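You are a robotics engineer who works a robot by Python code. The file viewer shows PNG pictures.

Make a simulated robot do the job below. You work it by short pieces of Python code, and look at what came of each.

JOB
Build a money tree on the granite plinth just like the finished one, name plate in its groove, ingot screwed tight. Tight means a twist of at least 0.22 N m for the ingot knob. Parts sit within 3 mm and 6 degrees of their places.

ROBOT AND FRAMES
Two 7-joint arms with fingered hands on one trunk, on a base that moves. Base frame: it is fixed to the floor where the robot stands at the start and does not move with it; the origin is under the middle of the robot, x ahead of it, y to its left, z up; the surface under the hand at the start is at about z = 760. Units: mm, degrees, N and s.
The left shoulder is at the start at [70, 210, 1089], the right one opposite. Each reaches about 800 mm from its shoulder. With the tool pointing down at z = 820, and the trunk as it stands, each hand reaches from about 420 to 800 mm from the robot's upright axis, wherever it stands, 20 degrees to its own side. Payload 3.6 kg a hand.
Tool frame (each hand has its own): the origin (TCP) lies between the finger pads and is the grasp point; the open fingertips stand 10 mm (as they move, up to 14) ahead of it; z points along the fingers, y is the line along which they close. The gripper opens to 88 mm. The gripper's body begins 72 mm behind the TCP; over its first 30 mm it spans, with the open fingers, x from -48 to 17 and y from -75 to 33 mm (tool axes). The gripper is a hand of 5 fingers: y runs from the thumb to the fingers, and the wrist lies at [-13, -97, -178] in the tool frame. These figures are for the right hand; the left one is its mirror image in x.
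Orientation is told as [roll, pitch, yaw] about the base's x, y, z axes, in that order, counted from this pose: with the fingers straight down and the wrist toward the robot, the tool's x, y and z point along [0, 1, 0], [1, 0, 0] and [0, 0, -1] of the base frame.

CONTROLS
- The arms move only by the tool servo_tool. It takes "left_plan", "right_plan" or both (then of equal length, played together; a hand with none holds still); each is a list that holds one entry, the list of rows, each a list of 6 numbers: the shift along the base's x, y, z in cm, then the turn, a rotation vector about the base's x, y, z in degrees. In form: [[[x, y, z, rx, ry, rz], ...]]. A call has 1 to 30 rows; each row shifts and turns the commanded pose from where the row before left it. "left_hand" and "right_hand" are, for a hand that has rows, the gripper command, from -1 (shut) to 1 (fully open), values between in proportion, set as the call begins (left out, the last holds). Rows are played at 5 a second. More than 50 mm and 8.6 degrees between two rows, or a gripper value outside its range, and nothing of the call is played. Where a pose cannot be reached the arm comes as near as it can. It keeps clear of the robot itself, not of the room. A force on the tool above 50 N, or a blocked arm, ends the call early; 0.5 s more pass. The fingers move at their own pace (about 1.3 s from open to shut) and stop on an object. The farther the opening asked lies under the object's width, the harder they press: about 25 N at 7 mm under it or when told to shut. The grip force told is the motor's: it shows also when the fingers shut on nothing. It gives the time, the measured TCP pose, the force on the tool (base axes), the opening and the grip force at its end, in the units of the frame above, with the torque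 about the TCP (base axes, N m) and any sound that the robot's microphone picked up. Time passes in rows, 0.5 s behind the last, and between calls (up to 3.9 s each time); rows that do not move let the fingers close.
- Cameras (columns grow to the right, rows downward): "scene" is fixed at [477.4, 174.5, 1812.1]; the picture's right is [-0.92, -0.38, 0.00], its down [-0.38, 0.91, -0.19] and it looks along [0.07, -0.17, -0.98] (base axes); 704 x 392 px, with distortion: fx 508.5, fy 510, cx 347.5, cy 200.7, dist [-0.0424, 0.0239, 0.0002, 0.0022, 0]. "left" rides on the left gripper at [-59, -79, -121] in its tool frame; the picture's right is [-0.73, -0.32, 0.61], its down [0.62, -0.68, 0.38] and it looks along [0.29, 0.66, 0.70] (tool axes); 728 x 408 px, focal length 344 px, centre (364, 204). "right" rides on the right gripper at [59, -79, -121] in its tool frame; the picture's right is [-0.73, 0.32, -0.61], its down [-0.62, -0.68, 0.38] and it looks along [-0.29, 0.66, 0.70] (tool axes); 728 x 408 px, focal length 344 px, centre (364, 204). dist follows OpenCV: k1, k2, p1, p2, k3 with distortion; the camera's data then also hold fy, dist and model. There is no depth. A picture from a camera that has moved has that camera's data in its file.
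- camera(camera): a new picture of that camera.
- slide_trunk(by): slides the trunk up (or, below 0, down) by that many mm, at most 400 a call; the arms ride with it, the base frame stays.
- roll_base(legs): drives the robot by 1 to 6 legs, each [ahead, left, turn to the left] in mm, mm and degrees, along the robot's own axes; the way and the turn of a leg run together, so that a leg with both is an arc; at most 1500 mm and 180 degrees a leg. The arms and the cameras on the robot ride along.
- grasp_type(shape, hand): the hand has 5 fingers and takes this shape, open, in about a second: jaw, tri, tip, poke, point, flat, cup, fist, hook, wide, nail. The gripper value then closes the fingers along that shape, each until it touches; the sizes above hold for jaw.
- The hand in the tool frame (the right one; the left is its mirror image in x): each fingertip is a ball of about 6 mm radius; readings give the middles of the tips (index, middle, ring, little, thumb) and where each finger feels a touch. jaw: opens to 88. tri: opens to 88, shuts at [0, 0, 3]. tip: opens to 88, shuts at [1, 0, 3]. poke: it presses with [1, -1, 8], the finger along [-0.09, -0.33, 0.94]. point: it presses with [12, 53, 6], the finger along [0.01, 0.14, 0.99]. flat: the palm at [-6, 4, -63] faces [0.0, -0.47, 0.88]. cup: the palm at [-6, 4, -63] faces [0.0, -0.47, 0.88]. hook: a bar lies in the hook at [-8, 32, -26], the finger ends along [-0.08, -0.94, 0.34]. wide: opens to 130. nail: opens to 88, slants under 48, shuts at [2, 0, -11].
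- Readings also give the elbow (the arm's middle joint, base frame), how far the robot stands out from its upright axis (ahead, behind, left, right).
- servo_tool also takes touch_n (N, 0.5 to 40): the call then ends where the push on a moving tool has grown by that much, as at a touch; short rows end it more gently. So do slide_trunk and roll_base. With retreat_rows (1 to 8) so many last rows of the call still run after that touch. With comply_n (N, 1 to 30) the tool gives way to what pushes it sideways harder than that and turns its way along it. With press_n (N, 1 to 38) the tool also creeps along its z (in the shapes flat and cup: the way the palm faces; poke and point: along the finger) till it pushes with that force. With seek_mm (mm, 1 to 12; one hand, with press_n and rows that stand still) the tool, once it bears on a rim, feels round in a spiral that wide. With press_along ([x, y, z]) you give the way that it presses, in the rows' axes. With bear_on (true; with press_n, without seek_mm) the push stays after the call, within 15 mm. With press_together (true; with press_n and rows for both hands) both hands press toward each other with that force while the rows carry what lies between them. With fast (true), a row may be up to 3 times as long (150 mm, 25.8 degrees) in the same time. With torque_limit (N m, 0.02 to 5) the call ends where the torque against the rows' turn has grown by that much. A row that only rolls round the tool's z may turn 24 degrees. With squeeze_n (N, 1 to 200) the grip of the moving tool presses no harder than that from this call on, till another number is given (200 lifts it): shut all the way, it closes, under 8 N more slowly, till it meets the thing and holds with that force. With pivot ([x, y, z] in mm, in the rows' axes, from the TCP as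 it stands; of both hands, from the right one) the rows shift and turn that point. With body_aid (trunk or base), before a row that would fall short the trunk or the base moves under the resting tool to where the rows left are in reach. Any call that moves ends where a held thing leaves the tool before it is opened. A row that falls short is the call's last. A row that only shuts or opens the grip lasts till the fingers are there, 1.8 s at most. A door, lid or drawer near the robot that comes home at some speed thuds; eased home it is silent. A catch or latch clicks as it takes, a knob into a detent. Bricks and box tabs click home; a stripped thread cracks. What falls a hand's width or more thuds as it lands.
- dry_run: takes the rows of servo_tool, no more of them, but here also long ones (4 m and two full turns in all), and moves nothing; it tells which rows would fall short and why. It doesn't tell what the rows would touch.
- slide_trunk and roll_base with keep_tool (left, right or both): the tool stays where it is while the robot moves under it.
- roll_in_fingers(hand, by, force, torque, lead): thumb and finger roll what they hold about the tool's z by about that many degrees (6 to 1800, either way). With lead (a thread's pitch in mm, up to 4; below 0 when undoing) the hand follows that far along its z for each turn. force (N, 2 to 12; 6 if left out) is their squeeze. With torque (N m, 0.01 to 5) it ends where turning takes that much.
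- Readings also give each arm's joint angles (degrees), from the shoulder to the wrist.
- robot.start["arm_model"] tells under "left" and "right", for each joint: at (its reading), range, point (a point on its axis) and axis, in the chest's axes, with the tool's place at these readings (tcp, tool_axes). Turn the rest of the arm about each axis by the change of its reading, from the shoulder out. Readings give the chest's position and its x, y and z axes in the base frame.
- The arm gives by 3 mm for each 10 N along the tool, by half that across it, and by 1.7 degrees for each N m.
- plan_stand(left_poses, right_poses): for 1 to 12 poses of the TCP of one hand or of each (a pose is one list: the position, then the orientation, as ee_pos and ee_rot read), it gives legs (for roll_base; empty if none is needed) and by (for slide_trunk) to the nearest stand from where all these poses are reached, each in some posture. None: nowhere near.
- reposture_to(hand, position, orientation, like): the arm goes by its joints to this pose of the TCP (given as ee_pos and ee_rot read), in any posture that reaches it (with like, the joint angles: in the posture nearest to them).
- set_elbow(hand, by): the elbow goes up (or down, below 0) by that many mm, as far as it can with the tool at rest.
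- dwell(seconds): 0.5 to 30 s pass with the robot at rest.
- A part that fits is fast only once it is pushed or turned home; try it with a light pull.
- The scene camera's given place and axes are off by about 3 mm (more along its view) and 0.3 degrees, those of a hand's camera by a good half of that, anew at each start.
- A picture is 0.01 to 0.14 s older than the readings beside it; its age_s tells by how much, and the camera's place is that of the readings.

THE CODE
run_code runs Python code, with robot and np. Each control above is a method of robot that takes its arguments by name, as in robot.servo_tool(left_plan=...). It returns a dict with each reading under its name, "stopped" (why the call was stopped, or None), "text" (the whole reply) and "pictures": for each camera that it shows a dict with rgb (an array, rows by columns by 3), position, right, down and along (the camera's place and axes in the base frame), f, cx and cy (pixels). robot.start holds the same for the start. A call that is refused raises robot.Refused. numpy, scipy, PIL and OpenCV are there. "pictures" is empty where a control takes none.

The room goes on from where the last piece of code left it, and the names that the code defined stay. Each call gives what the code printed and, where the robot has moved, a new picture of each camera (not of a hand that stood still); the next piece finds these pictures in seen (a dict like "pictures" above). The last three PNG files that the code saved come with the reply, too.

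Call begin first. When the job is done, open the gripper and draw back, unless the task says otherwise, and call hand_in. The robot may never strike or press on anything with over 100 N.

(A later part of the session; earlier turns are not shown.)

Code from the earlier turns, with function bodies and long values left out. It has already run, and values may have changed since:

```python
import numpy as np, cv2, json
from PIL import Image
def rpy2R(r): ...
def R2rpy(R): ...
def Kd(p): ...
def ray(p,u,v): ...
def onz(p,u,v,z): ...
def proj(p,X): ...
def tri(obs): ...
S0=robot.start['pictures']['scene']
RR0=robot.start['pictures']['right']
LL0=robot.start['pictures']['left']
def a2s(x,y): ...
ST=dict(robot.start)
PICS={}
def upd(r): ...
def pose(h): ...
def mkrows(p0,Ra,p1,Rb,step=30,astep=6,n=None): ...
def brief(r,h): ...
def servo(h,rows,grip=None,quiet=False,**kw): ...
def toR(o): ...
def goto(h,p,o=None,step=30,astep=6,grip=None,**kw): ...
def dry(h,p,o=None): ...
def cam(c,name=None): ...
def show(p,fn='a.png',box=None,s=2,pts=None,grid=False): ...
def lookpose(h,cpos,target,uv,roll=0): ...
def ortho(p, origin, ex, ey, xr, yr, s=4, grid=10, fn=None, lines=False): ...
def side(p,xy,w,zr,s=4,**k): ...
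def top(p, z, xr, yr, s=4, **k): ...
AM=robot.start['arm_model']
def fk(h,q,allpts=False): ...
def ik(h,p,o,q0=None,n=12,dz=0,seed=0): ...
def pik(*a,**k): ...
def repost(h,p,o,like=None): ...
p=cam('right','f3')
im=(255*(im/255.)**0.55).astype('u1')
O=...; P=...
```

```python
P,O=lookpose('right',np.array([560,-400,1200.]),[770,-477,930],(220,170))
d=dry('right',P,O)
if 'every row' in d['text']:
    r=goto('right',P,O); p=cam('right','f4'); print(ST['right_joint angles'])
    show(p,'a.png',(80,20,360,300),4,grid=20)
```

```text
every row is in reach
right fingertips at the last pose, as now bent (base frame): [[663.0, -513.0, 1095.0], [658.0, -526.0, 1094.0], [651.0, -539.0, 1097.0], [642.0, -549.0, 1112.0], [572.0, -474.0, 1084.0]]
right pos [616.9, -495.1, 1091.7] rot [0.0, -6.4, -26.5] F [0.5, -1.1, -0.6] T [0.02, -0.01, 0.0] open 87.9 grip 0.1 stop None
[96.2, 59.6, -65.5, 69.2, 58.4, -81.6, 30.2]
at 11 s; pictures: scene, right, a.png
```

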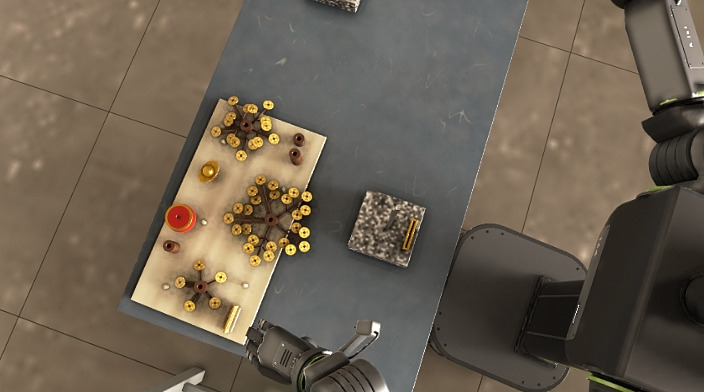

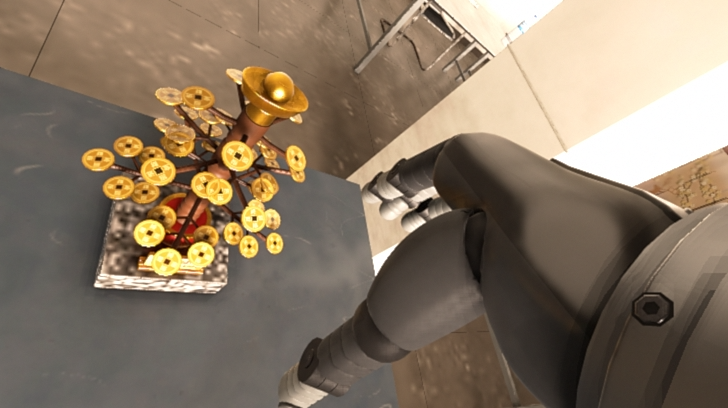

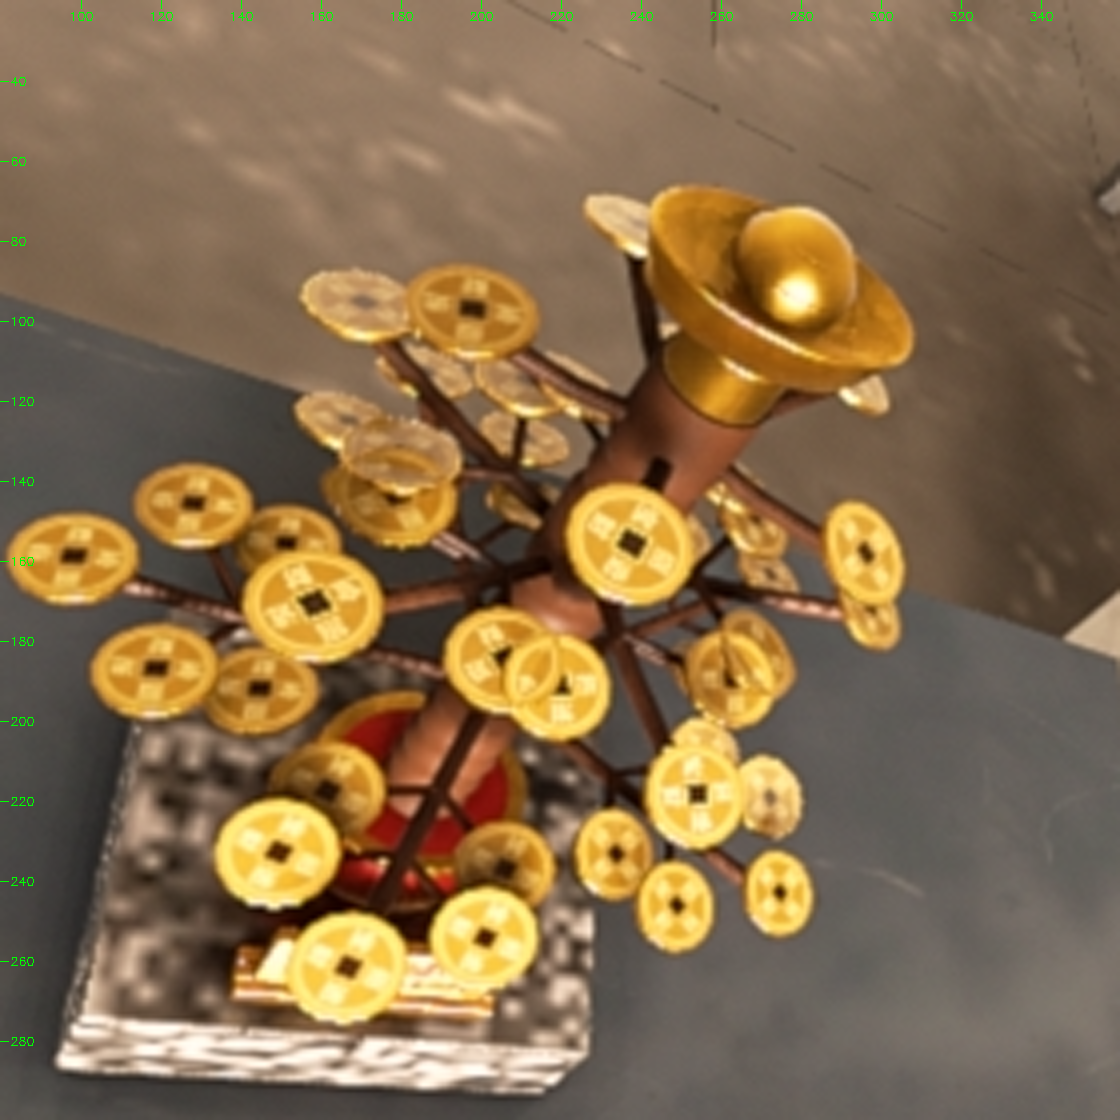

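```python
def ub(x,y,box,s): return (box[0]+(x+.5)/s-.5,box[1]+(y+.5)/s-.5)
f1,f3,f4=PICS['f1'],PICS['f3'],PICS['f4']
U1=lambda x,y:(f1,)+ub(x,y,(170,0),5);U3=lambda x,y:(f3,)+ub(x,y,(0,20),3.5);U4=lambda x,y:(f4,)+ub(x,y,(80,20),4)
pts={'L_front':[U1(697,810),U3(713,718),U4(348,966)],'L_left':[U1(337,503),U3(320,376),U4(73,555)],'L_right':[U1(874,727),U3(1002,828),U4(779,892)],
'M_a':[U1(683,471),U3(745,314),U4(314,604)],'M_b':[U1(931,596),U3(1045,559),U4(697,793)],'M_c':[U1(527,216),U3(654,234),U4(360,304)],
'S_f':[U1(936,364),U3(1040,275),U4(632,543)],'S_l':[U1(759,189),U3(871,142),U4(473,310)],'S_r':[U1(1015,361),U3(1137,396),U4(865,552)],
'pl_fl':[U1(325,985),U3(78,1060),U4(75,1020)],'pl_fr':[U1(660,962),U3(706,1178),U4(590,1052)],'pl_bl':[U1(138,618),U3(125,712)],
'plate_tl':[U1(470,862),U3(415,917)],'plate_tr':[U1(623,863),U3(665,995)],'gr_l':[U1(410,950),U3(282,1063),U4(235,998)],'gr_r':[U1(590,940),U3(598,1128),U4(492,1016)]}
FP={}
for k,v in pts.items():
    X,e=tri(v);FP[k]=X;print(k,X,e)
c=np.array([771,-476.5])
for k,X in FP.items(): d=X[:2]-c;print(k,'r %.1f ang %.1f  mod72 %.1f'%(np.hypot(*d),np.degrees(np.arctan2(d[1],d[0])),np.degrees(np.arctan2(d[1],d[0]))%72))
d=FP['pl_fl']-FP['pl_fr'];print(np.linalg.norm(d),np.degrees(np.arctan2(d[1],d[0]))-90)
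d=FP['pl_bl']-FP['pl_fl'];print(np.linalg.norm(d),np.degrees(np.arctan2(d[1],d[0])))
```

```text
L_front [ 685.6  -455.73  902.39] [0.3, 0.22, 0.43]
L_left [ 764.7  -389.37  901.22] [0.69, 0.72, 0.48]
L_right [ 724.51 -550.59  902.03] [0.36, 0.24, 0.44]
M_a [ 728.98 -427.17  961.05] [0.68, 0.21, 0.54]
M_b [ 710.5  -501.42  961.66] [0.36, 0.58, 0.7]
M_c [ 804.63 -420.92  961.38] [0.37, 0.12, 0.31]
S_f [ 728.93 -466.31 1007.77] [0.45, 0.72, 0.87]
S_l [ 767.78 -433.61 1007.51] [0.3, 0.32, 0.55]
S_r [ 748.25 -513.52 1007.92] [0.44, 0.38, 0.76]
pl_fl [ 704.17 -419.61  798.75] [0.99, 0.81, 0.79]
pl_fr [ 714.39 -543.3   797.12] [0.71, 0.86, 0.69]
pl_bl [ 826.75 -410.46  797.17] [0.15, 0.15]
plate_tl [ 723.73 -453.56  829.39] [0.14, 0.14]
plate_tr [ 725.94 -508.45  830.35] [0.24, 0.24]
gr_l [ 715.55 -450.1   798.69] [0.79, 0.23, 0.99]
gr_r [ 719.5  -513.99  800.05] [0.43, 0.38, 0.24]
L_front r 87.9 ang 166.3  mod72 22.3
L_left r 87.4 ang 94.1  mod72 22.1
L_right r 87.5 ang -122.1  mod72 21.9
M_a r 64.8 ang 130.4  mod72 58.4
M_b r 65.4 ang -157.6  mod72 58.4
M_c r 65.0 ang 58.8  mod72 58.8
S_f r 43.3 ang 166.4  mod72 22.4
S_l r 43.0 ang 94.3  mod72 22.3
S_r r 43.5 ang -121.6  mod72 22.4
pl_fl r 87.8 ang 139.6  mod72 67.6
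pl_fr r 87.6 ang -130.3  mod72 13.7
pl_bl r 86.4 ang 49.8  mod72 49.8
plate_tl r 52.5 ang 154.1  mod72 10.1
plate_tr r 55.2 ang -144.7  mod72 71.3
gr_l r 61.4 ang 154.5  mod72 10.5
gr_r r 63.7 ang -144.0  mod72 0.0
124.12012186688852 4.725870741536198
122.93271875509089 4.268375059532991
at 11 s; pictures: none, as the robot has not moved
```

```python
P,O=lookpose('right',np.array([545,-200,950.]),[720,-60,790],(200,200)); print(P,O)
d=dry('right',[560,-330,1020],[0,-20,-10])
if 'every row' in d['text']:
    goto('right',[560,-330,1020],[0,-20,-10])
    d=dry('right',P,O)
    if 'every row' in d['text']:
        r=goto('right',P,O); p=cam('right','b1'); print(ST['right_joint angles'],ST['right_elbow'])
        show(p,'a.png',(0,0,400,408),3,grid=20)
```

```text
[ 681.88 -178.35  879.79] [  0.   -26.86  34.66]
every row is in reach
right fingertips at the last pose, as now bent (base frame): [[606.0, -334.0, 1034.0], [605.0, -348.0, 1034.0], [602.0, -361.0, 1037.0], [592.0, -373.0, 1051.0], [514.0, -323.0, 1001.0]]
right pos [560.9, -330.4, 1019.2] rot [-0.3, -20.2, -10.2] F [-0.2, 0.0, -0.7] T [0.0, -0.01, 0.01] open 87.9 grip 0.1 stop None
every row is in reach
right fingertips at the last pose, as now bent (base frame): [[715.0, -149.0, 901.0], [724.0, -160.0, 900.0], [731.0, -172.0, 903.0], [731.0, -188.0, 916.0], [645.0, -204.0, 857.0]]
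right pos [682.1, -179.2, 879.1] rot [0.2, -26.9, 35.0] F [0.6, -0.4, -0.4] T [0.03, -0.02, 0.0] open 87.9 grip 0.0 stop None
[81.7, 47.7, -94.7, 80.4, 92.8, -14.5, -7.2] [297.3, -419.1, 1059.3]
at 15 s; pictures: scene, right, a.png
```

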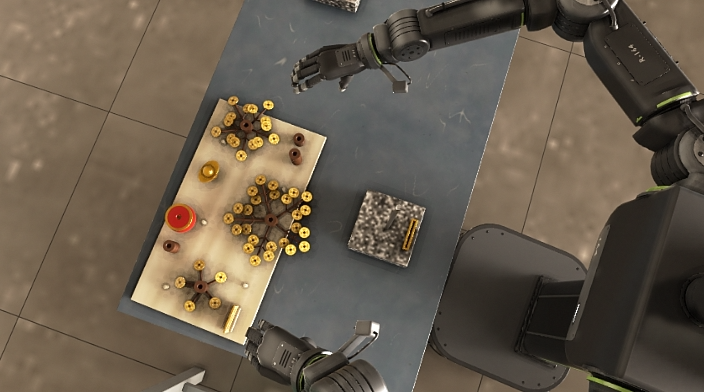

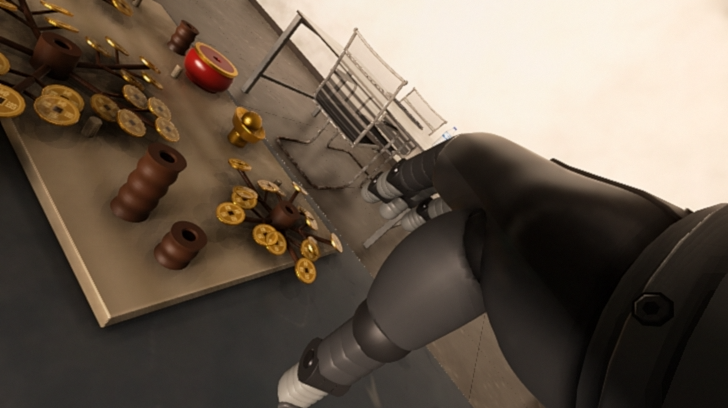

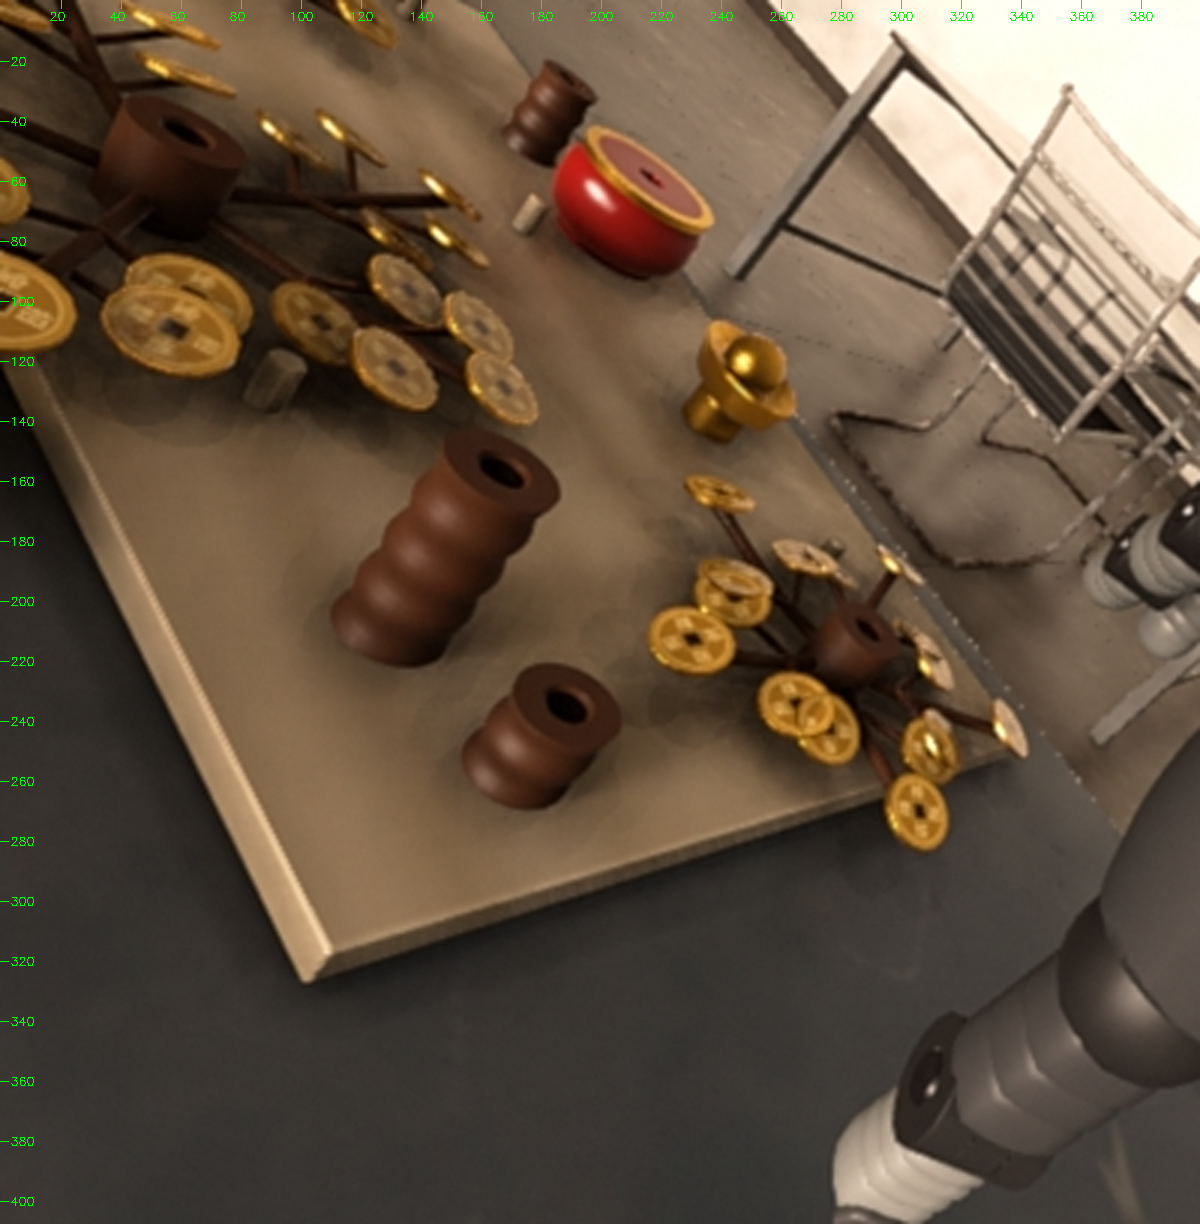

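```python
b1=PICS['b1'];UB=lambda x,y:(b1,)+ub(x,y,(0,0),3);US=lambda x,y:(S0,)+a2s(x,y)
obs={'sp4':[UB(501,469),US(779,375),(RR0,188,96)],'sp2':[UB(567,705),US(796,315),(RR0,220,131)],'big':[UB(184,131),US(684,638),(RR0,47,10),(LL0,579,126)],'mid':[UB(867,628),US(585,260),(RR0,261,76)],
'pot':[UB(652,177),US(315,626),(LL0,448,91)],'sp3':[UB(572,83),US(273,744),(LL0,419,122)],'small':[US(401,906),(LL0,423,186)],'ingot':[UB(755,362),US(430,441),(LL0,519,40)],'bc':[UB(332,953),US(906,310),(RR0,210,185)]}
PT={}
for k,v in obs.items(): X,e=tri(v);PT[k]=X;print(k,X,e)
goto('right',[620,-220,960],[20,-20,20])
for sh in ['tri','tip','nail','jaw']:
    r=upd(robot.grasp_type(shape=sh,hand='right')); print(sh,r['right_fingertips'],r['right_opening'])
    r=servo('right',[[0]*6]*6,grip=-0.5,quiet=True); print('   ',r['right_fingertips'],r['right_opening'])
    PICS['sh_'+sh]=cam('right')
    PICS['shs_'+sh]=cam('scene')
Image.fromarray(np.vstack([np.hstack([PICS['sh_tri']['rgb'],PICS['sh_tip']['rgb']]),np.hstack([PICS['sh_nail']['rgb'],PICS['sh_jaw']['rgb']])])).save('a.png')
```

```text
sp4 [686.28 -48.29 815.27] [1.38, 1.89, 0.55]
sp2 [698.3  -88.73 786.24] [1.15, 0.81, 0.5]
big [677.86  88.7  792.85] [2.22, 4.02, 2.63, 3.57]
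mid [812.53 -72.25 789.45] [1.55, 1.55, 0.3]
pot [850.91 156.56 804.84] [3.62, 3.31, 3.01]
sp3 [845.05 217.01 803.04] [3.56, 3.83, 4.05]
small [759.36 266.54 785.  ] [1.52, 1.52]
ingot [838.75  47.38 799.94] [3.55, 4.49, 3.67]
bc [ 649.65 -120.06  762.24] [0.15, 1.02, 0.89]
right pos [618.7, -218.7, 959.6] rot [20.0, -19.9, 19.9] F [0.4, 0.0, 0.0] T [0.0, 0.03, 0.03] open 87.9 grip 0.0 stop None
tri [[7.1, 48.4, 2.1], [-7.2, 48.7, 3.4], [-21.1, -5.9, -44.0], [-31.2, -7.0, -47.5], [0.1, -49.5, 0.6]] 86.3
    [[7.0, 16.4, 3.2], [-6.5, 17.3, 3.4], [-21.4, -6.6, -46.8], [-30.5, -6.6, -51.8], [0.1, -17.2, 2.5]] 22.8
tip [[-0.2, 49.3, 1.9], [-7.5, -3.2, -36.0], [-21.4, -6.6, -46.8], [-30.5, -6.6, -51.8], [-0.7, -50.4, 1.1]] 82.7
    [[1.1, 17.3, 4.7], [-7.5, -3.1, -40.0], [-20.7, -6.2, -46.4], [-30.2, -7.6, -52.4], [0.3, -16.8, 2.8]] 20.6
nail [[0.0, 47.6, 1.9], [-7.5, -3.1, -40.0], [-20.7, -6.2, -46.4], [-30.2, -7.6, -52.4], [0.3, -50.1, 0.6]] 80.0
    [[2.9, 18.0, -9.6], [-7.0, -3.0, -39.2], [-20.7, -6.2, -46.4], [-31.0, -6.8, -52.1], [1.5, -17.3, -11.5]] 21.8
jaw [[4.0, 48.8, 2.4], [-9.2, 46.2, 3.4], [-23.1, 43.6, 2.1], [-35.9, 39.6, -11.7], [0.8, -48.9, 2.7]] 79.7
    [[5.7, 15.5, 2.0], [-9.2, 16.7, 3.0], [-23.1, 16.8, 0.9], [-35.0, 19.0, -9.7], [0.4, -18.2, 1.8]] 22.9
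at 30 s; pictures: scene, right, a.png
```

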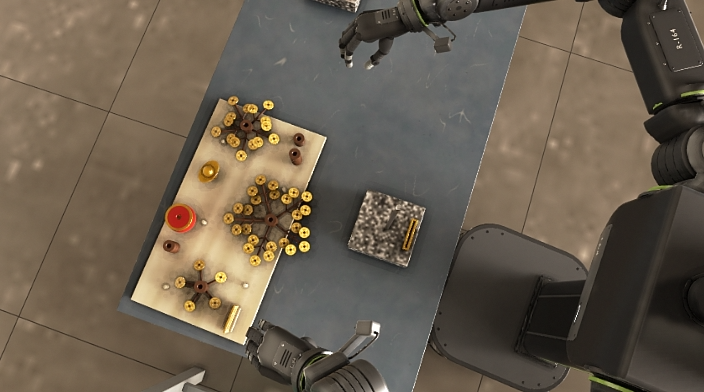

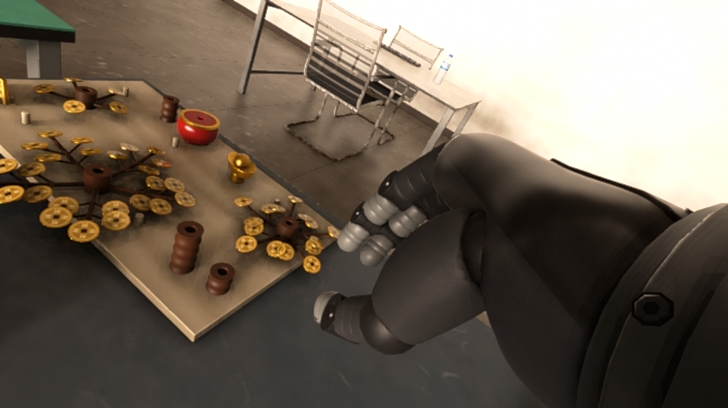

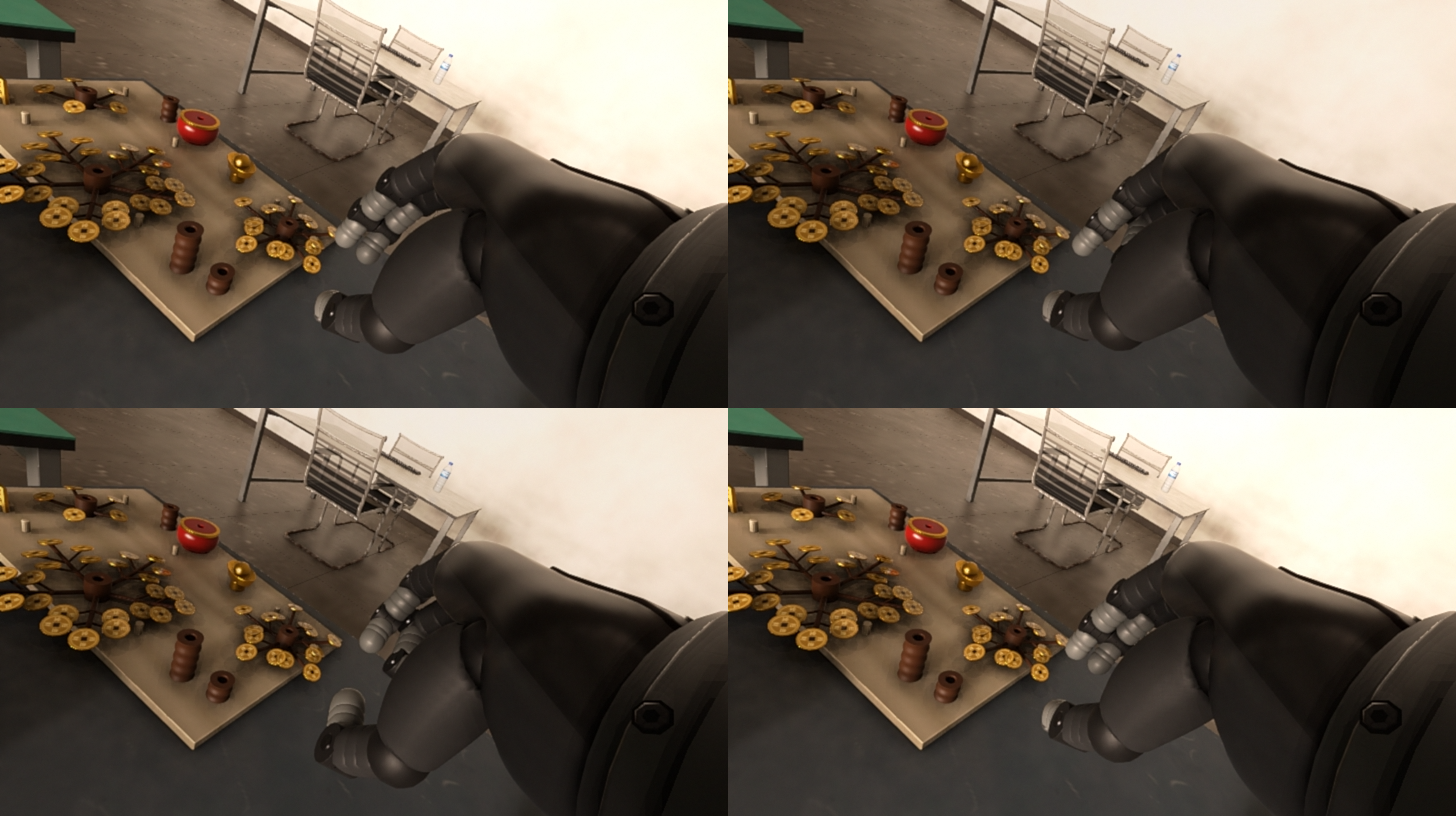

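```python
s=cam('scene')
show(s,'a.png',(380,170,704,392),4,grid=20)
for z in (150,250): print(z,[onz(s,*q,z).round(0) for q in [(470,225),(445,275),(430,345),(440,362),(560,248),(530,390)]])
print([onz(LL0,*q,756).round(0) for q in [(352,177),(440,335),(475,405)]])
print('green',[onz(LL0,*q,756).round(0) for q in [(307,343),(237,308),(325,405)]])
show(LL0,'b.png',(180,150,560,408),3,grid=20);
```

```text
150 [array([ 195., -198.,  150.]), array([214., -14., 150.]), array([180., 210., 150.]), array([132., 246., 150.]), array([-105., -241.,  150.]), array([-159.,  218.,  150.])]
250 [array([ 212., -176.,  250.]), array([229.,  -2., 250.]), array([198., 208., 250.]), array([153., 242., 250.]), array([ -70., -216.,  250.]), array([-120.,  215.,  250.])]
[array([907., 369., 756.]), array([585., 355., 756.]), array([505., 355., 756.])]
green [array([687., 563., 756.]), array([847., 721., 756.]), array([591., 556., 756.])]
at 30 s; pictures: a.png, b.png
```

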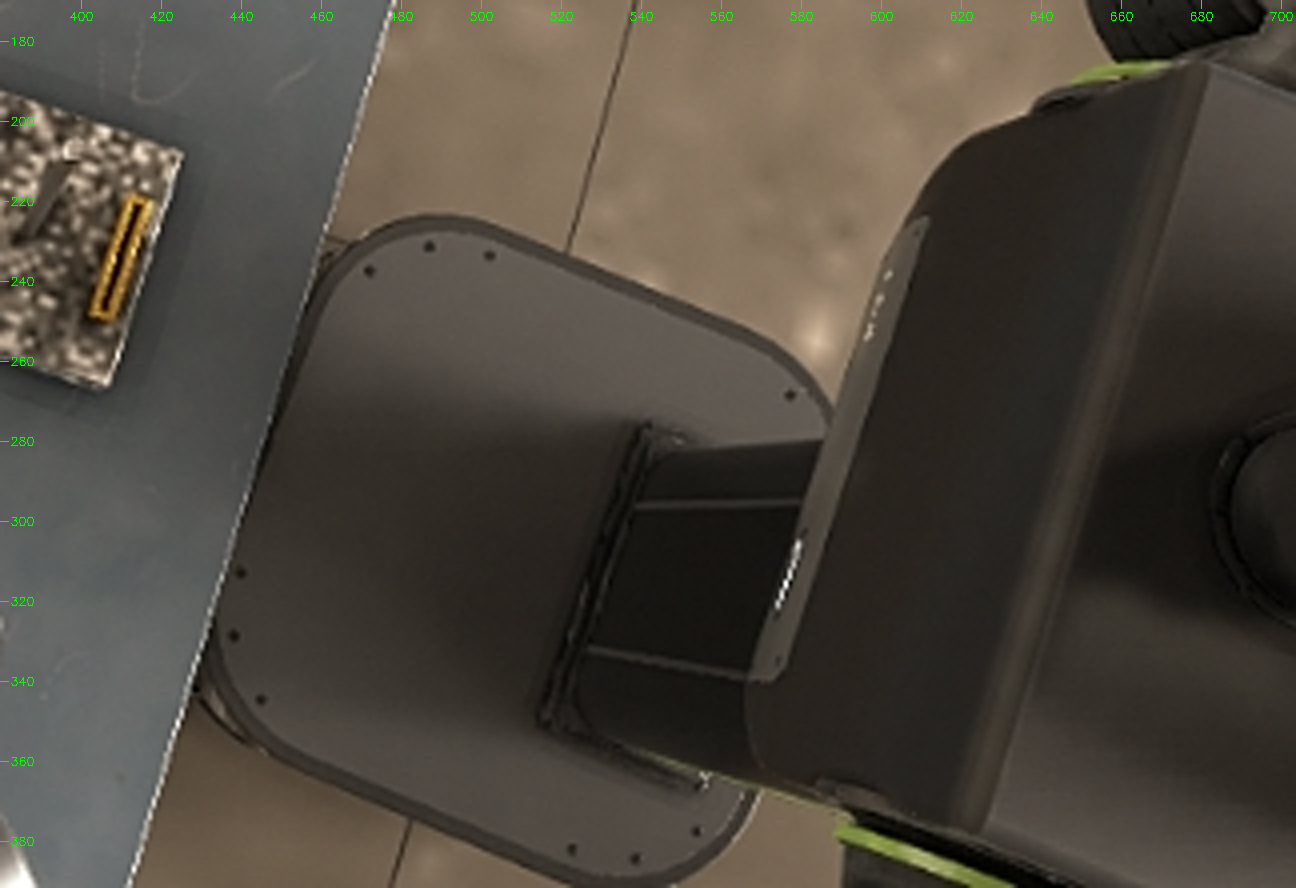

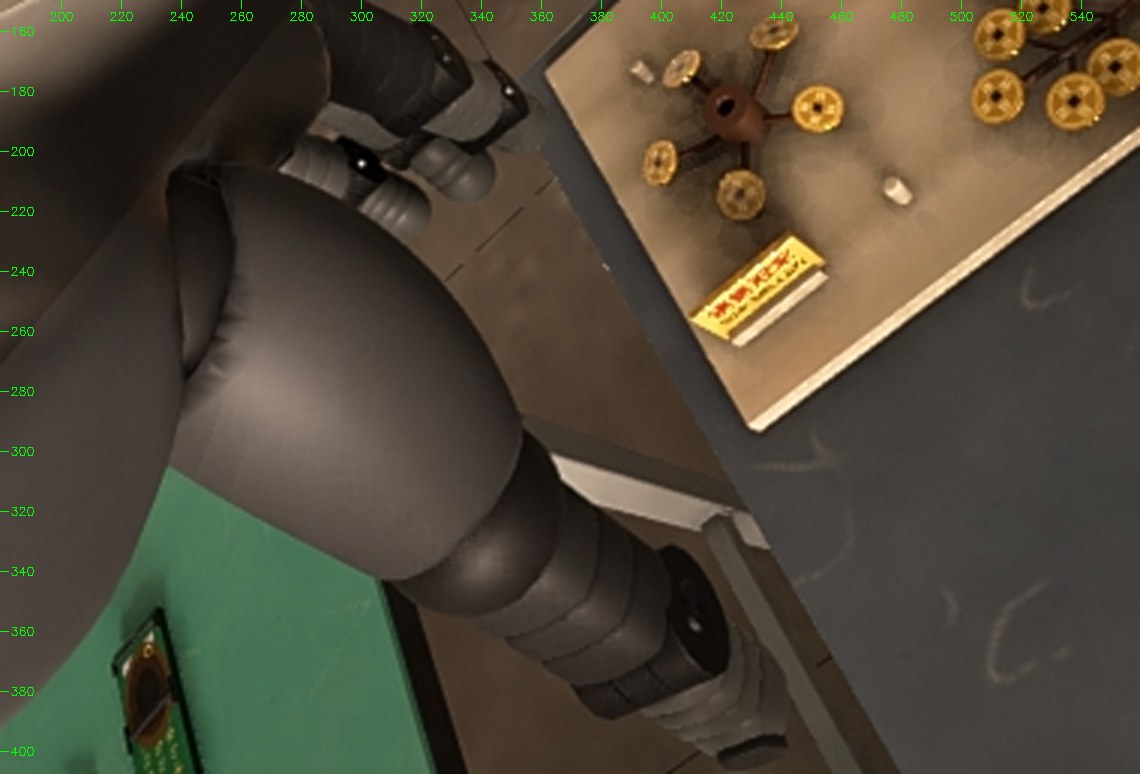

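```python
for cp in ([200,-450,950],[220,-500,1000],[230,-400,900]):
  for roll in (0,25):
    for uv in ((150,200),(120,330)):
        P,O=lookpose('right',np.array(cp,float),[380,150,250],uv,roll); print(cp,uv,P,O); pik('right',P,O,q0=ST['right_joint angles'],n=3)
```

```text
[200, -450, 950] (150, 200) [ 306.94 -381.26  860.71] [  0.   -17.65  60.92]
 margin 27 [ 32. 115. -71. 117.  -6.  45.  65.] elbow [  24. -500. 1190.]
 margin 24 [  88.  115. -107.  117.  140.  -54.  -86.] elbow [ -32. -501. 1090.]
[200, -450, 950] (120, 330) [ 295.1  -340.    895.33] [  0.   -33.77  73.54]
 margin 19 [ 34. 112. -72. 115.   1.  62.  54.] elbow [  30. -506. 1174.]
 margin 8 [  95.  113. -114.  115.  156.  -67. -100.] elbow [ -23. -503. 1075.]
[200, -450, 950] (150, 200) [ 279.98 -420.52  820.12] [25.   -2.37 22.99]
 margin 30 [ 15. 117. -69. 112.   7.  37.  88.] elbow [  51. -497. 1207.]
 margin 30 [  84.  116. -110.  112.  134.  -48.  -49.] elbow [ -42. -497. 1098.]
[200, -450, 950] (120, 330) [ 309.38 -379.2   865.4 ] [ 25.   -26.11  34.72]
 margin 29 [ 30. 112. -77. 111.  14.  52.  71.] elbow [  33. -506. 1175.]
 margin 16 [ 106.  119. -124.  111.  148.  -57.  -69.] elbow [ -46. -491. 1044.]
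[220, -500, 1000] (150, 200) [ 323.33 -426.13  910.56] [  0.   -17.58  63.77]
 margin 22 [ 31. 116. -62. 106.  -9.  59.  71.] elbow [  25. -498. 1198.]
 margin 14 [ 82. 111. -93. 106. 146. -67. -87.] elbow [ -12. -507. 1106.]
[220, -500, 1000] (120, 330) [ 309.45 -385.44  945.16] [  0.   -33.7   76.41]
 margin 6 [ 35. 112. -64. 104.  -1.  75.  63.] elbow [  28. -504. 1177.]
 margin 3 [ 87. 109. -98. 104. 160. -78. -97.] elbow [  -3. -510. 1095.]
[220, -500, 1000] (150, 200) [ 298.22 -466.81  869.95] [25.   -2.25 25.76]
 margin 29 [ 19. 118. -64. 102.  -3.  51. 100.] elbow [  44. -494. 1214.]
 margin 20 [ 79. 113. -97. 102. 139. -61. -50.] elbow [ -23. -504. 1109.]
[220, -500, 1000] (120, 330) [ 325.67 -424.02  915.19] [ 25.   -26.02  37.52]
 margin 18 [ 37. 112. -72. 100.   4.  63.  86.] elbow [  24. -505. 1172.]
 margin 11 [ 101.  113. -111.  100.  153.  -68.  -68.] elbow [ -20. -503. 1067.]
[230, -400, 900] (150, 200) [ 334.92 -329.66  809.57] [  0.   -17.07  62.22]
 margin 26 [ 16. 105. -58. 118.  -9.  32.  65.] elbow [  71. -514. 1151.]
 margin 20 [  78.  103. -109.  118.  144.  -38.  -91.] elbow [  29. -516. 1095.]
[230, -400, 900] (120, 330) [ 322.15 -288.16  844.01] [  0.   -33.2   74.99]
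 margin 28 [ 22. 101. -62. 116.  -2.  50.  54.] elbow [  72. -517. 1130.]
 margin 8 [ -23.  114.  -31.  116. -156.  -54. -150.] elbow [ 138. -496. 1189.]
 margin 1 [  83.  100. -115.  116.  163.  -52. -112.] elbow [  41. -517. 1087.]
[230, -400, 900] (150, 200) [ 307.75 -370.44  768.8 ] [25.   -1.46 23.64]
 margin 30 [  1. 107. -55. 114.   6.  24.  89.] elbow [  86. -511. 1164.]
 margin 26 [  72.  105. -111.  114.  138.  -31.  -51.] elbow [  19. -514. 1101.]
[230, -400, 900] (120, 330) [ 337.33 -328.08  813.74] [ 25.   -25.38  35.64]
 margin 32 [ 14. 102. -63. 112.  17.  41.  65.] elbow [  75. -516. 1136.]
 margin 7 [ 111.  109. -140.  112.  153.  -43.  -77.] elbow [   1. -506. 1044.]
at 30 s; pictures: none, as the robot has not moved
```

```python
def safe(h,P,O,**k):
    p0,Ra=pose(h); Rb=Ra if O is None else toR(O)
    rows=mkrows(p0,Ra,P,Rb,40,8)
    t=robot.dry_run(**{h+'_plan':[rows]})['text']
    if 'every row' not in t: print(t); raise RuntimeError('not in reach')
    r=goto(h,P,O,**k); print('  q',r[h+'_joint angles'],'elbow',r[h+'_elbow']); return r
P,O=lookpose('right',np.array([430,-260,1010.]),[460,19,920],(210,170),15); print(P,O)
safe('right',P,O); p=cam('right','r1'); show(p,'a.png',(0,0,400,408),3,grid=20)
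P,O=lookpose('right',np.array([220,-480,980.]),[380,150,280],(150,280),25); print(P,O)
safe('right',P,O); p=cam('right','u1')
```

```text
[ 514.39 -141.54  955.43] [ 15.   -37.69  65.3 ]
right pos [513.3, -142.7, 956.7] rot [14.9, -37.9, 65.2] F [0.3, 0.2, 0.0] T [0.0, 0.01, -0.01] open 22.9 grip 0.0 stop None
  q [61.3, 60.5, -63.3, 97.2, 144.6, -47.1, -60.7] elbow [227.4, -465.2, 1024.8]
[ 318.02 -411.38  880.92] [ 25.   -19.47  36.95]
right pos [320.0, -412.1, 882.8] rot [25.1, -19.5, 37.0] F [-0.6, -1.5, -0.1] T [0.01, 0.02, 0.0] open 22.9 grip 0.0 stop None
  q [67.5, 110.1, -92.5, 104.3, 162.1, -58.4, -76.0] elbow [-5.2, -506.3, 1119.5]
at 35 s; pictures: scene, right, a.png
```

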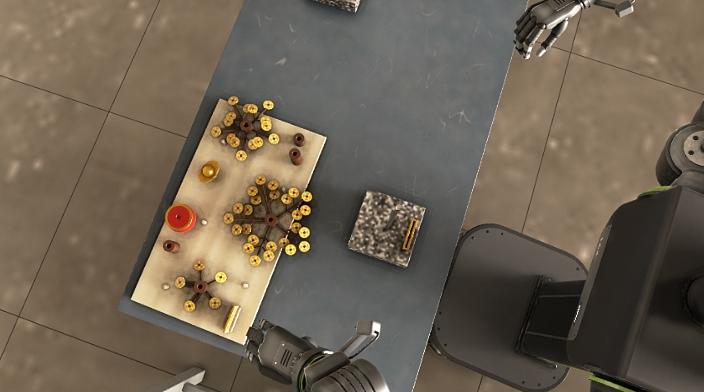

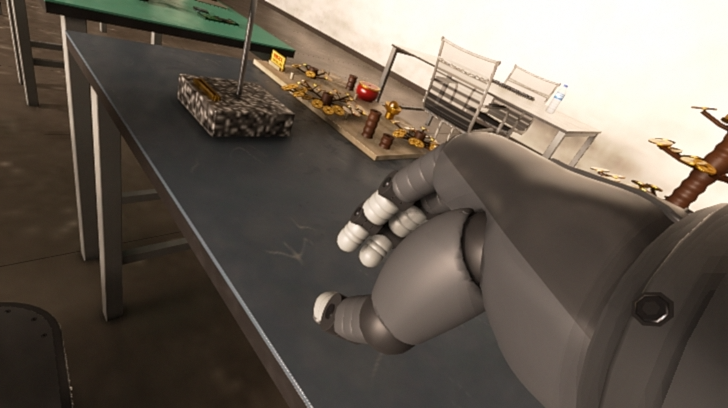

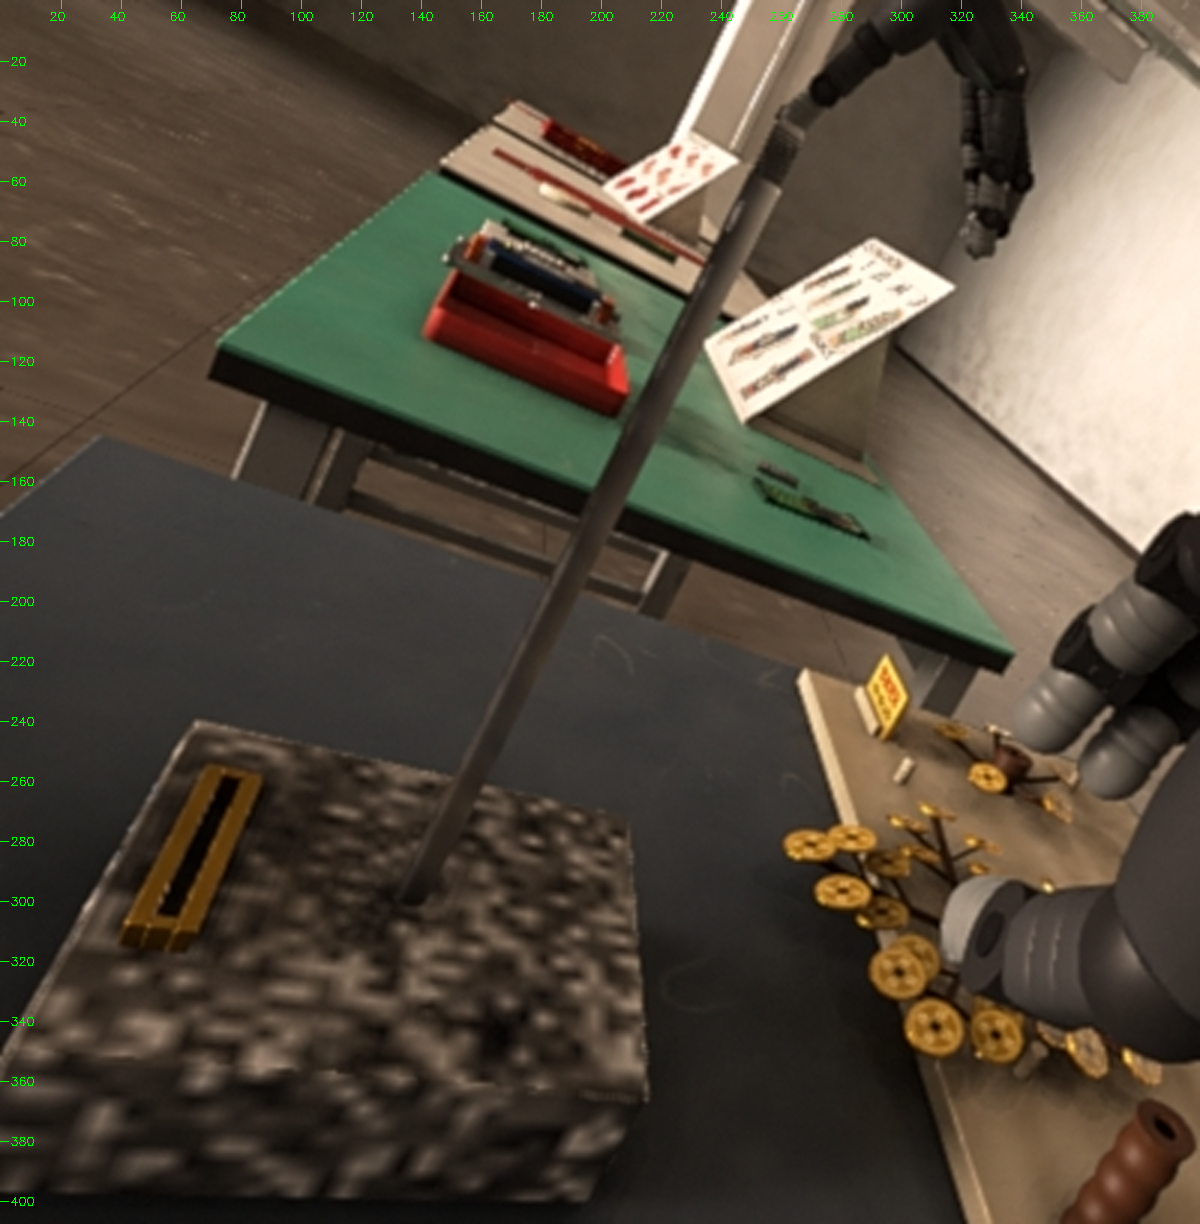

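```python
u1=PICS['u1'];r1=PICS['r1']
print('leg',[onz(u1,*q,0).round(0) for q in [(102,312),(107,321),(124,316)]],'green leg',onz(u1,90,262,0).round(0))
print('base',[onz(u1,*q,250).round(0) for q in [(0,302),(40,308),(60,335),(70,400)]])
im=side(r1,[459,19],40,(780,1060),4); Image.fromarray((255*(im/255.)**0.6).astype('u1')).save('a.png')
im=show(u1,'b.png',(0,0,420,408),3,grid=20);Image.fromarray((255*(im/255.)**0.6).astype('u1')).save('b.png')
```

```text
leg [array([310., 326.,  -0.]), array([316., 290.,   0.]), array([356., 291.,   0.])] green leg [309. 537.   0.]
base [array([138., 209., 250.]), array([194., 170., 250.]), array([218.,  90., 250.]), array([219., -51., 250.])]
at 35 s; pictures: a.png, b.png
```

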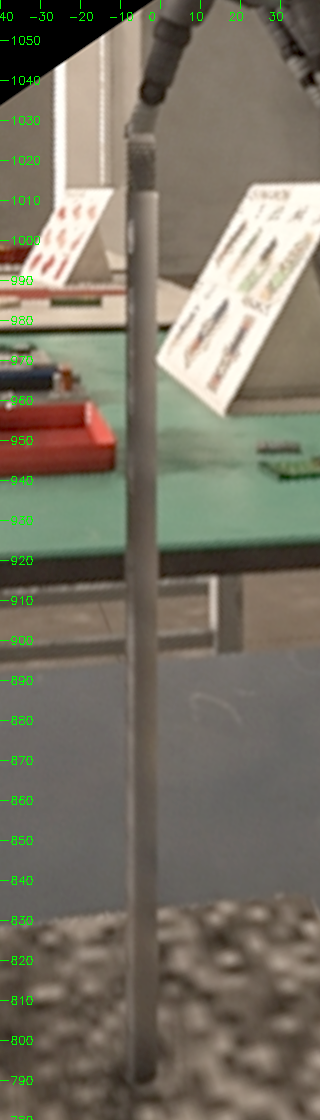

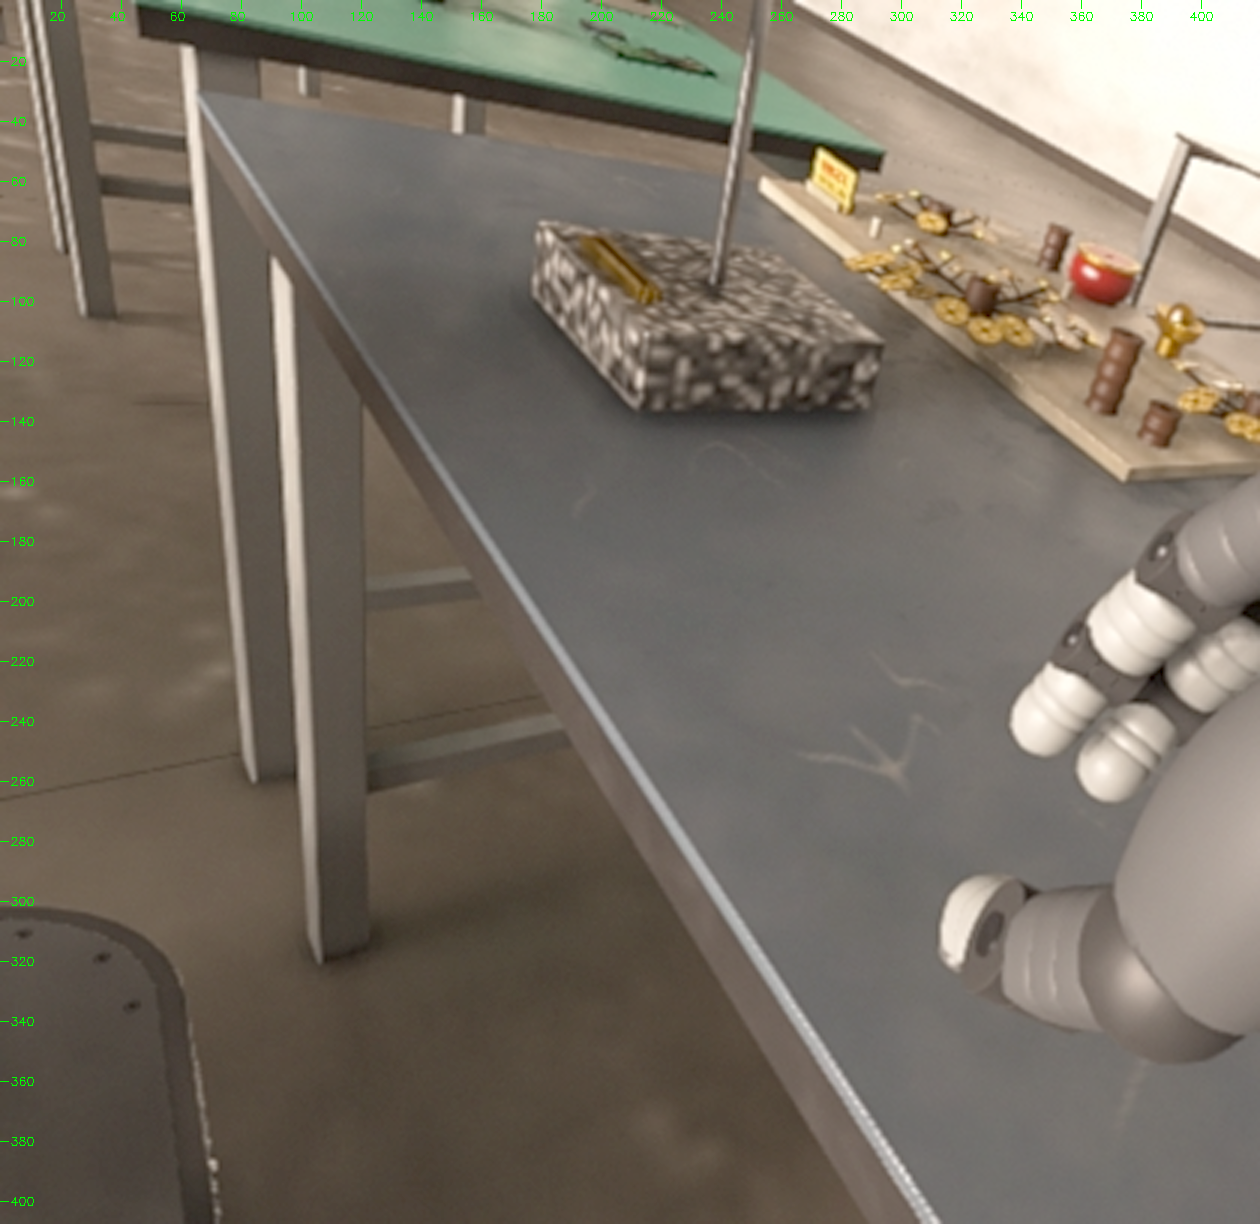

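```python
def skew(a): return np.array([[0,-a[2],a[1]],[a[2],0,-a[0]],[-a[1],a[0],0]])
KIN={}
for h in ('left','right'):
    m=AM[h];ax=np.array(m['axis'],float);ax/=np.linalg.norm(ax,axis=1)[:,None]
    KIN[h]=dict(ax=ax,K=[skew(a) for a in ax],K2=[skew(a)@skew(a) for a in ax],pt=np.array(m['point'],float),at=np.array(m['at']),tcp=np.array(m['tcp']),TA=np.array(m['tool_axes']).T,rg=np.array(m['range']))
def fkj(h,q):
    k=KIN[h];Rr=np.eye(3);t=np.zeros(3);A=np.zeros((7,3));Pp=np.zeros((7,3));d=np.radians(q-k['at'])
    for i in range(7):
        A[i]=Rr@k['ax'][i];Pp[i]=Rr@k['pt'][i]+t
        Ri=np.eye(3)+np.sin(d[i])*k['K'][i]+(1-np.cos(d[i]))*k['K2'][i]
        t=t+Rr@(k['pt'][i]-Ri@k['pt'][i]);Rr=Rr@Ri
    P=Rr@k['tcp']+t
    return P,Rr@k['TA'],np.vstack([np.cross(A,P-Pp).T,A.T*200]),Pp
def ikf(h,p,Rb,q,chest,it=60):
    k=KIN[h];rg=k['rg'];mid=rg.mean(1);hw=(rg[:,1]-rg[:,0])/2;q=np.array(q,float);p=np.array(p,float)-chest
    for i in range(it):
        P,Rr,J,Pp=fkj(h,q);e=np.r_[p-P,200*cv2.Rodrigues(Rb@Rr.T)[0][:,0]]
        Ji=J.T@np.linalg.inv(J@J.T+25*np.eye(6));g=-0.5*((q-mid)/hw)**5*(i<it-8)
        dq=Ji@e+(np.eye(7)-Ji@J)@g;dq*=min(1,0.35/(np.abs(dq).max()+1e-9));q=np.clip(q+np.degrees(dq),rg[:,0],rg[:,1])
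    return np.linalg.norm(e),float(np.min(hw-np.abs(q-mid))),q,Pp+chest
SEED={'right':[[60,50,-60,100,60,-50,30],[90,40,-95,110,-110,50,-130],[20,40,-10,100,0,-40,40]],'left':[[60,50,-60,100,60,-50,30],[90,40,-95,110,-110,50,-130],[20,40,-10,100,0,-40,40]]}
def best(h,p,o,chest,seeds=None):
    Rb=toR(o);res=[ikf(h,p,Rb,q,np.array(chest,float)) for q in (seeds or SEED[h][:1])];res=[r for r in res if r[0]<3]
    return max(res,key=lambda r:r[1]) if res else None
def G(h,th,psi): return [th,0,psi] if h=='right' else [-th,0,psi]
def table(h,p,th,psis,zs,bx=90,by=0):
    print(h,p,'tilt',th,'psi',psis)
    for zc in zs:
        row=[]
        for ps in psis:
            r=best(h,p,G(h,th,ps),[3+bx,by,zc]); row.append('   --    ' if r is None else '%3.0f/%4.0f '%(r[1],r[3][3][2]))
        print('   chest',zc,' '.join(row))
ps=[-45,-30,-15,0,15,30,45,60]
for p_ in ([455,19,820],[455,19,940],[455,19,1070]): table('right',p_,40,ps,[1000,1100,1200])
for p_ in ([686,-48,805],[812,-72,782],[839,47,790],[678,89,785]): table('right',p_,40,ps,[1000,1100,1200])
for p_ in ([851,157,790],[759,267,782]): table('left',p_,40,[-x for x in ps],[1000,1100,1200])
```

```text
right [455, 19, 820] tilt 40 psi [-45, -30, -15, 0, 15, 30, 45, 60]
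   chest 1000    --        --        --        --       3/ 912   10/ 912   19/ 913   27/ 913 
   chest 1100   9/ 824    7/ 809    5/ 794    6/ 876   11/ 912   17/ 933   26/ 945   30/ 953 
   chest 1200  18/ 910   22/ 902   20/ 903   21/ 928   25/ 959   31/ 981   39/ 989   31/ 999 
right [455, 19, 940] tilt 40 psi [-45, -30, -15, 0, 15, 30, 45, 60]
   chest 1000    --        --        --        --       4/1040   11/1015   19/ 994   22/ 984 
   chest 1100    --        --        --        --       2/1035    9/1030   18/1027   27/1025 
   chest 1200   6/ 929    5/ 913    1/ 894    4/1001    9/1029   15/1047   24/1057   30/1065 
right [455, 19, 1070] tilt 40 psi [-45, -30, -15, 0, 15, 30, 45, 60]
   chest 1000   5/1283    8/1250   11/1207   13/1162   17/1125   23/1094   19/1071   12/1061 
   chest 1100    --       1/1325     --       1/1207    6/1165   13/1137   21/1113   20/1102 
   chest 1200    --        --        --        --       2/1168    9/1157   18/1148   25/1143 
right [686, -48, 805] tilt 40 psi [-45, -30, -15, 0, 15, 30, 45, 60]
   chest 1000   0/ 956   12/ 915   25/ 904   35/ 906   35/ 905   26/ 906   14/ 923     --    
   chest 1100   9/ 821   16/ 875   30/ 911   40/ 935   39/ 943   28/ 949   15/ 973     --    
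   chest 1200  24/ 915   31/ 929   42/ 959   51/ 991   43/ 994   28/1009     --        --    
right [812, -72, 782] tilt 40 psi [-45, -30, -15, 0, 15, 30, 45, 60]
   chest 1000  14/ 871   27/ 884   37/ 896   36/ 902   22/ 932     --        --        --    
   chest 1100  26/ 905   37/ 924   41/ 948   34/ 963     --        --        --        --    
   chest 1200  22/1003   28/1015    9/1052     --        --        --        --        --    
right [839, 47, 790] tilt 40 psi [-45, -30, -15, 0, 15, 30, 45, 60]
   chest 1000  17/ 919   23/ 918   25/ 927   13/ 963     --        --        --        --    
   chest 1100   6/1014   14/ 990     --        --        --        --        --        --    
   chest 1200    --        --        --        --        --        --        --        --    
right [678, 89, 785] tilt 40 psi [-45, -30, -15, 0, 15, 30, 45, 60]
   chest 1000    --       5/ 897   18/ 883   30/ 885   37/ 892   33/ 894   21/ 908    1/ 948 
   chest 1100   8/ 848   14/ 856   25/ 886   37/ 912   38/ 932   33/ 941   22/ 967     --    
   chest 1200  13/ 946   21/ 944   28/ 956   32/ 980   30/ 998   21/1018     --        --    
left [851, 157, 790] tilt 40 psi [45, 30, 15, 0, -15, -30, -45, -60]
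   chest 1000  24/ 889   35/ 903   38/ 912     --        --        --        --        --    
   chest 1100  36/ 936   41/ 959   25/ 980     --        --        --        --        --    
   chest 1200    --        --        --        --        --        --        --        --    
left [759, 267, 782] tilt 40 psi [45, 30, 15, 0, -15, -30, -45, -60]
   chest 1000  24/ 886   36/ 897   39/ 900   29/ 897   15/ 918     --        --        --    
   chest 1100  30/ 897   44/ 936   45/ 947   31/ 945     --        --        --        --    
   chest 1200  46/ 960   56/1004   43/1000     --        --        --        --        --
at 35 s; pictures: none, as the robot has not moved
```

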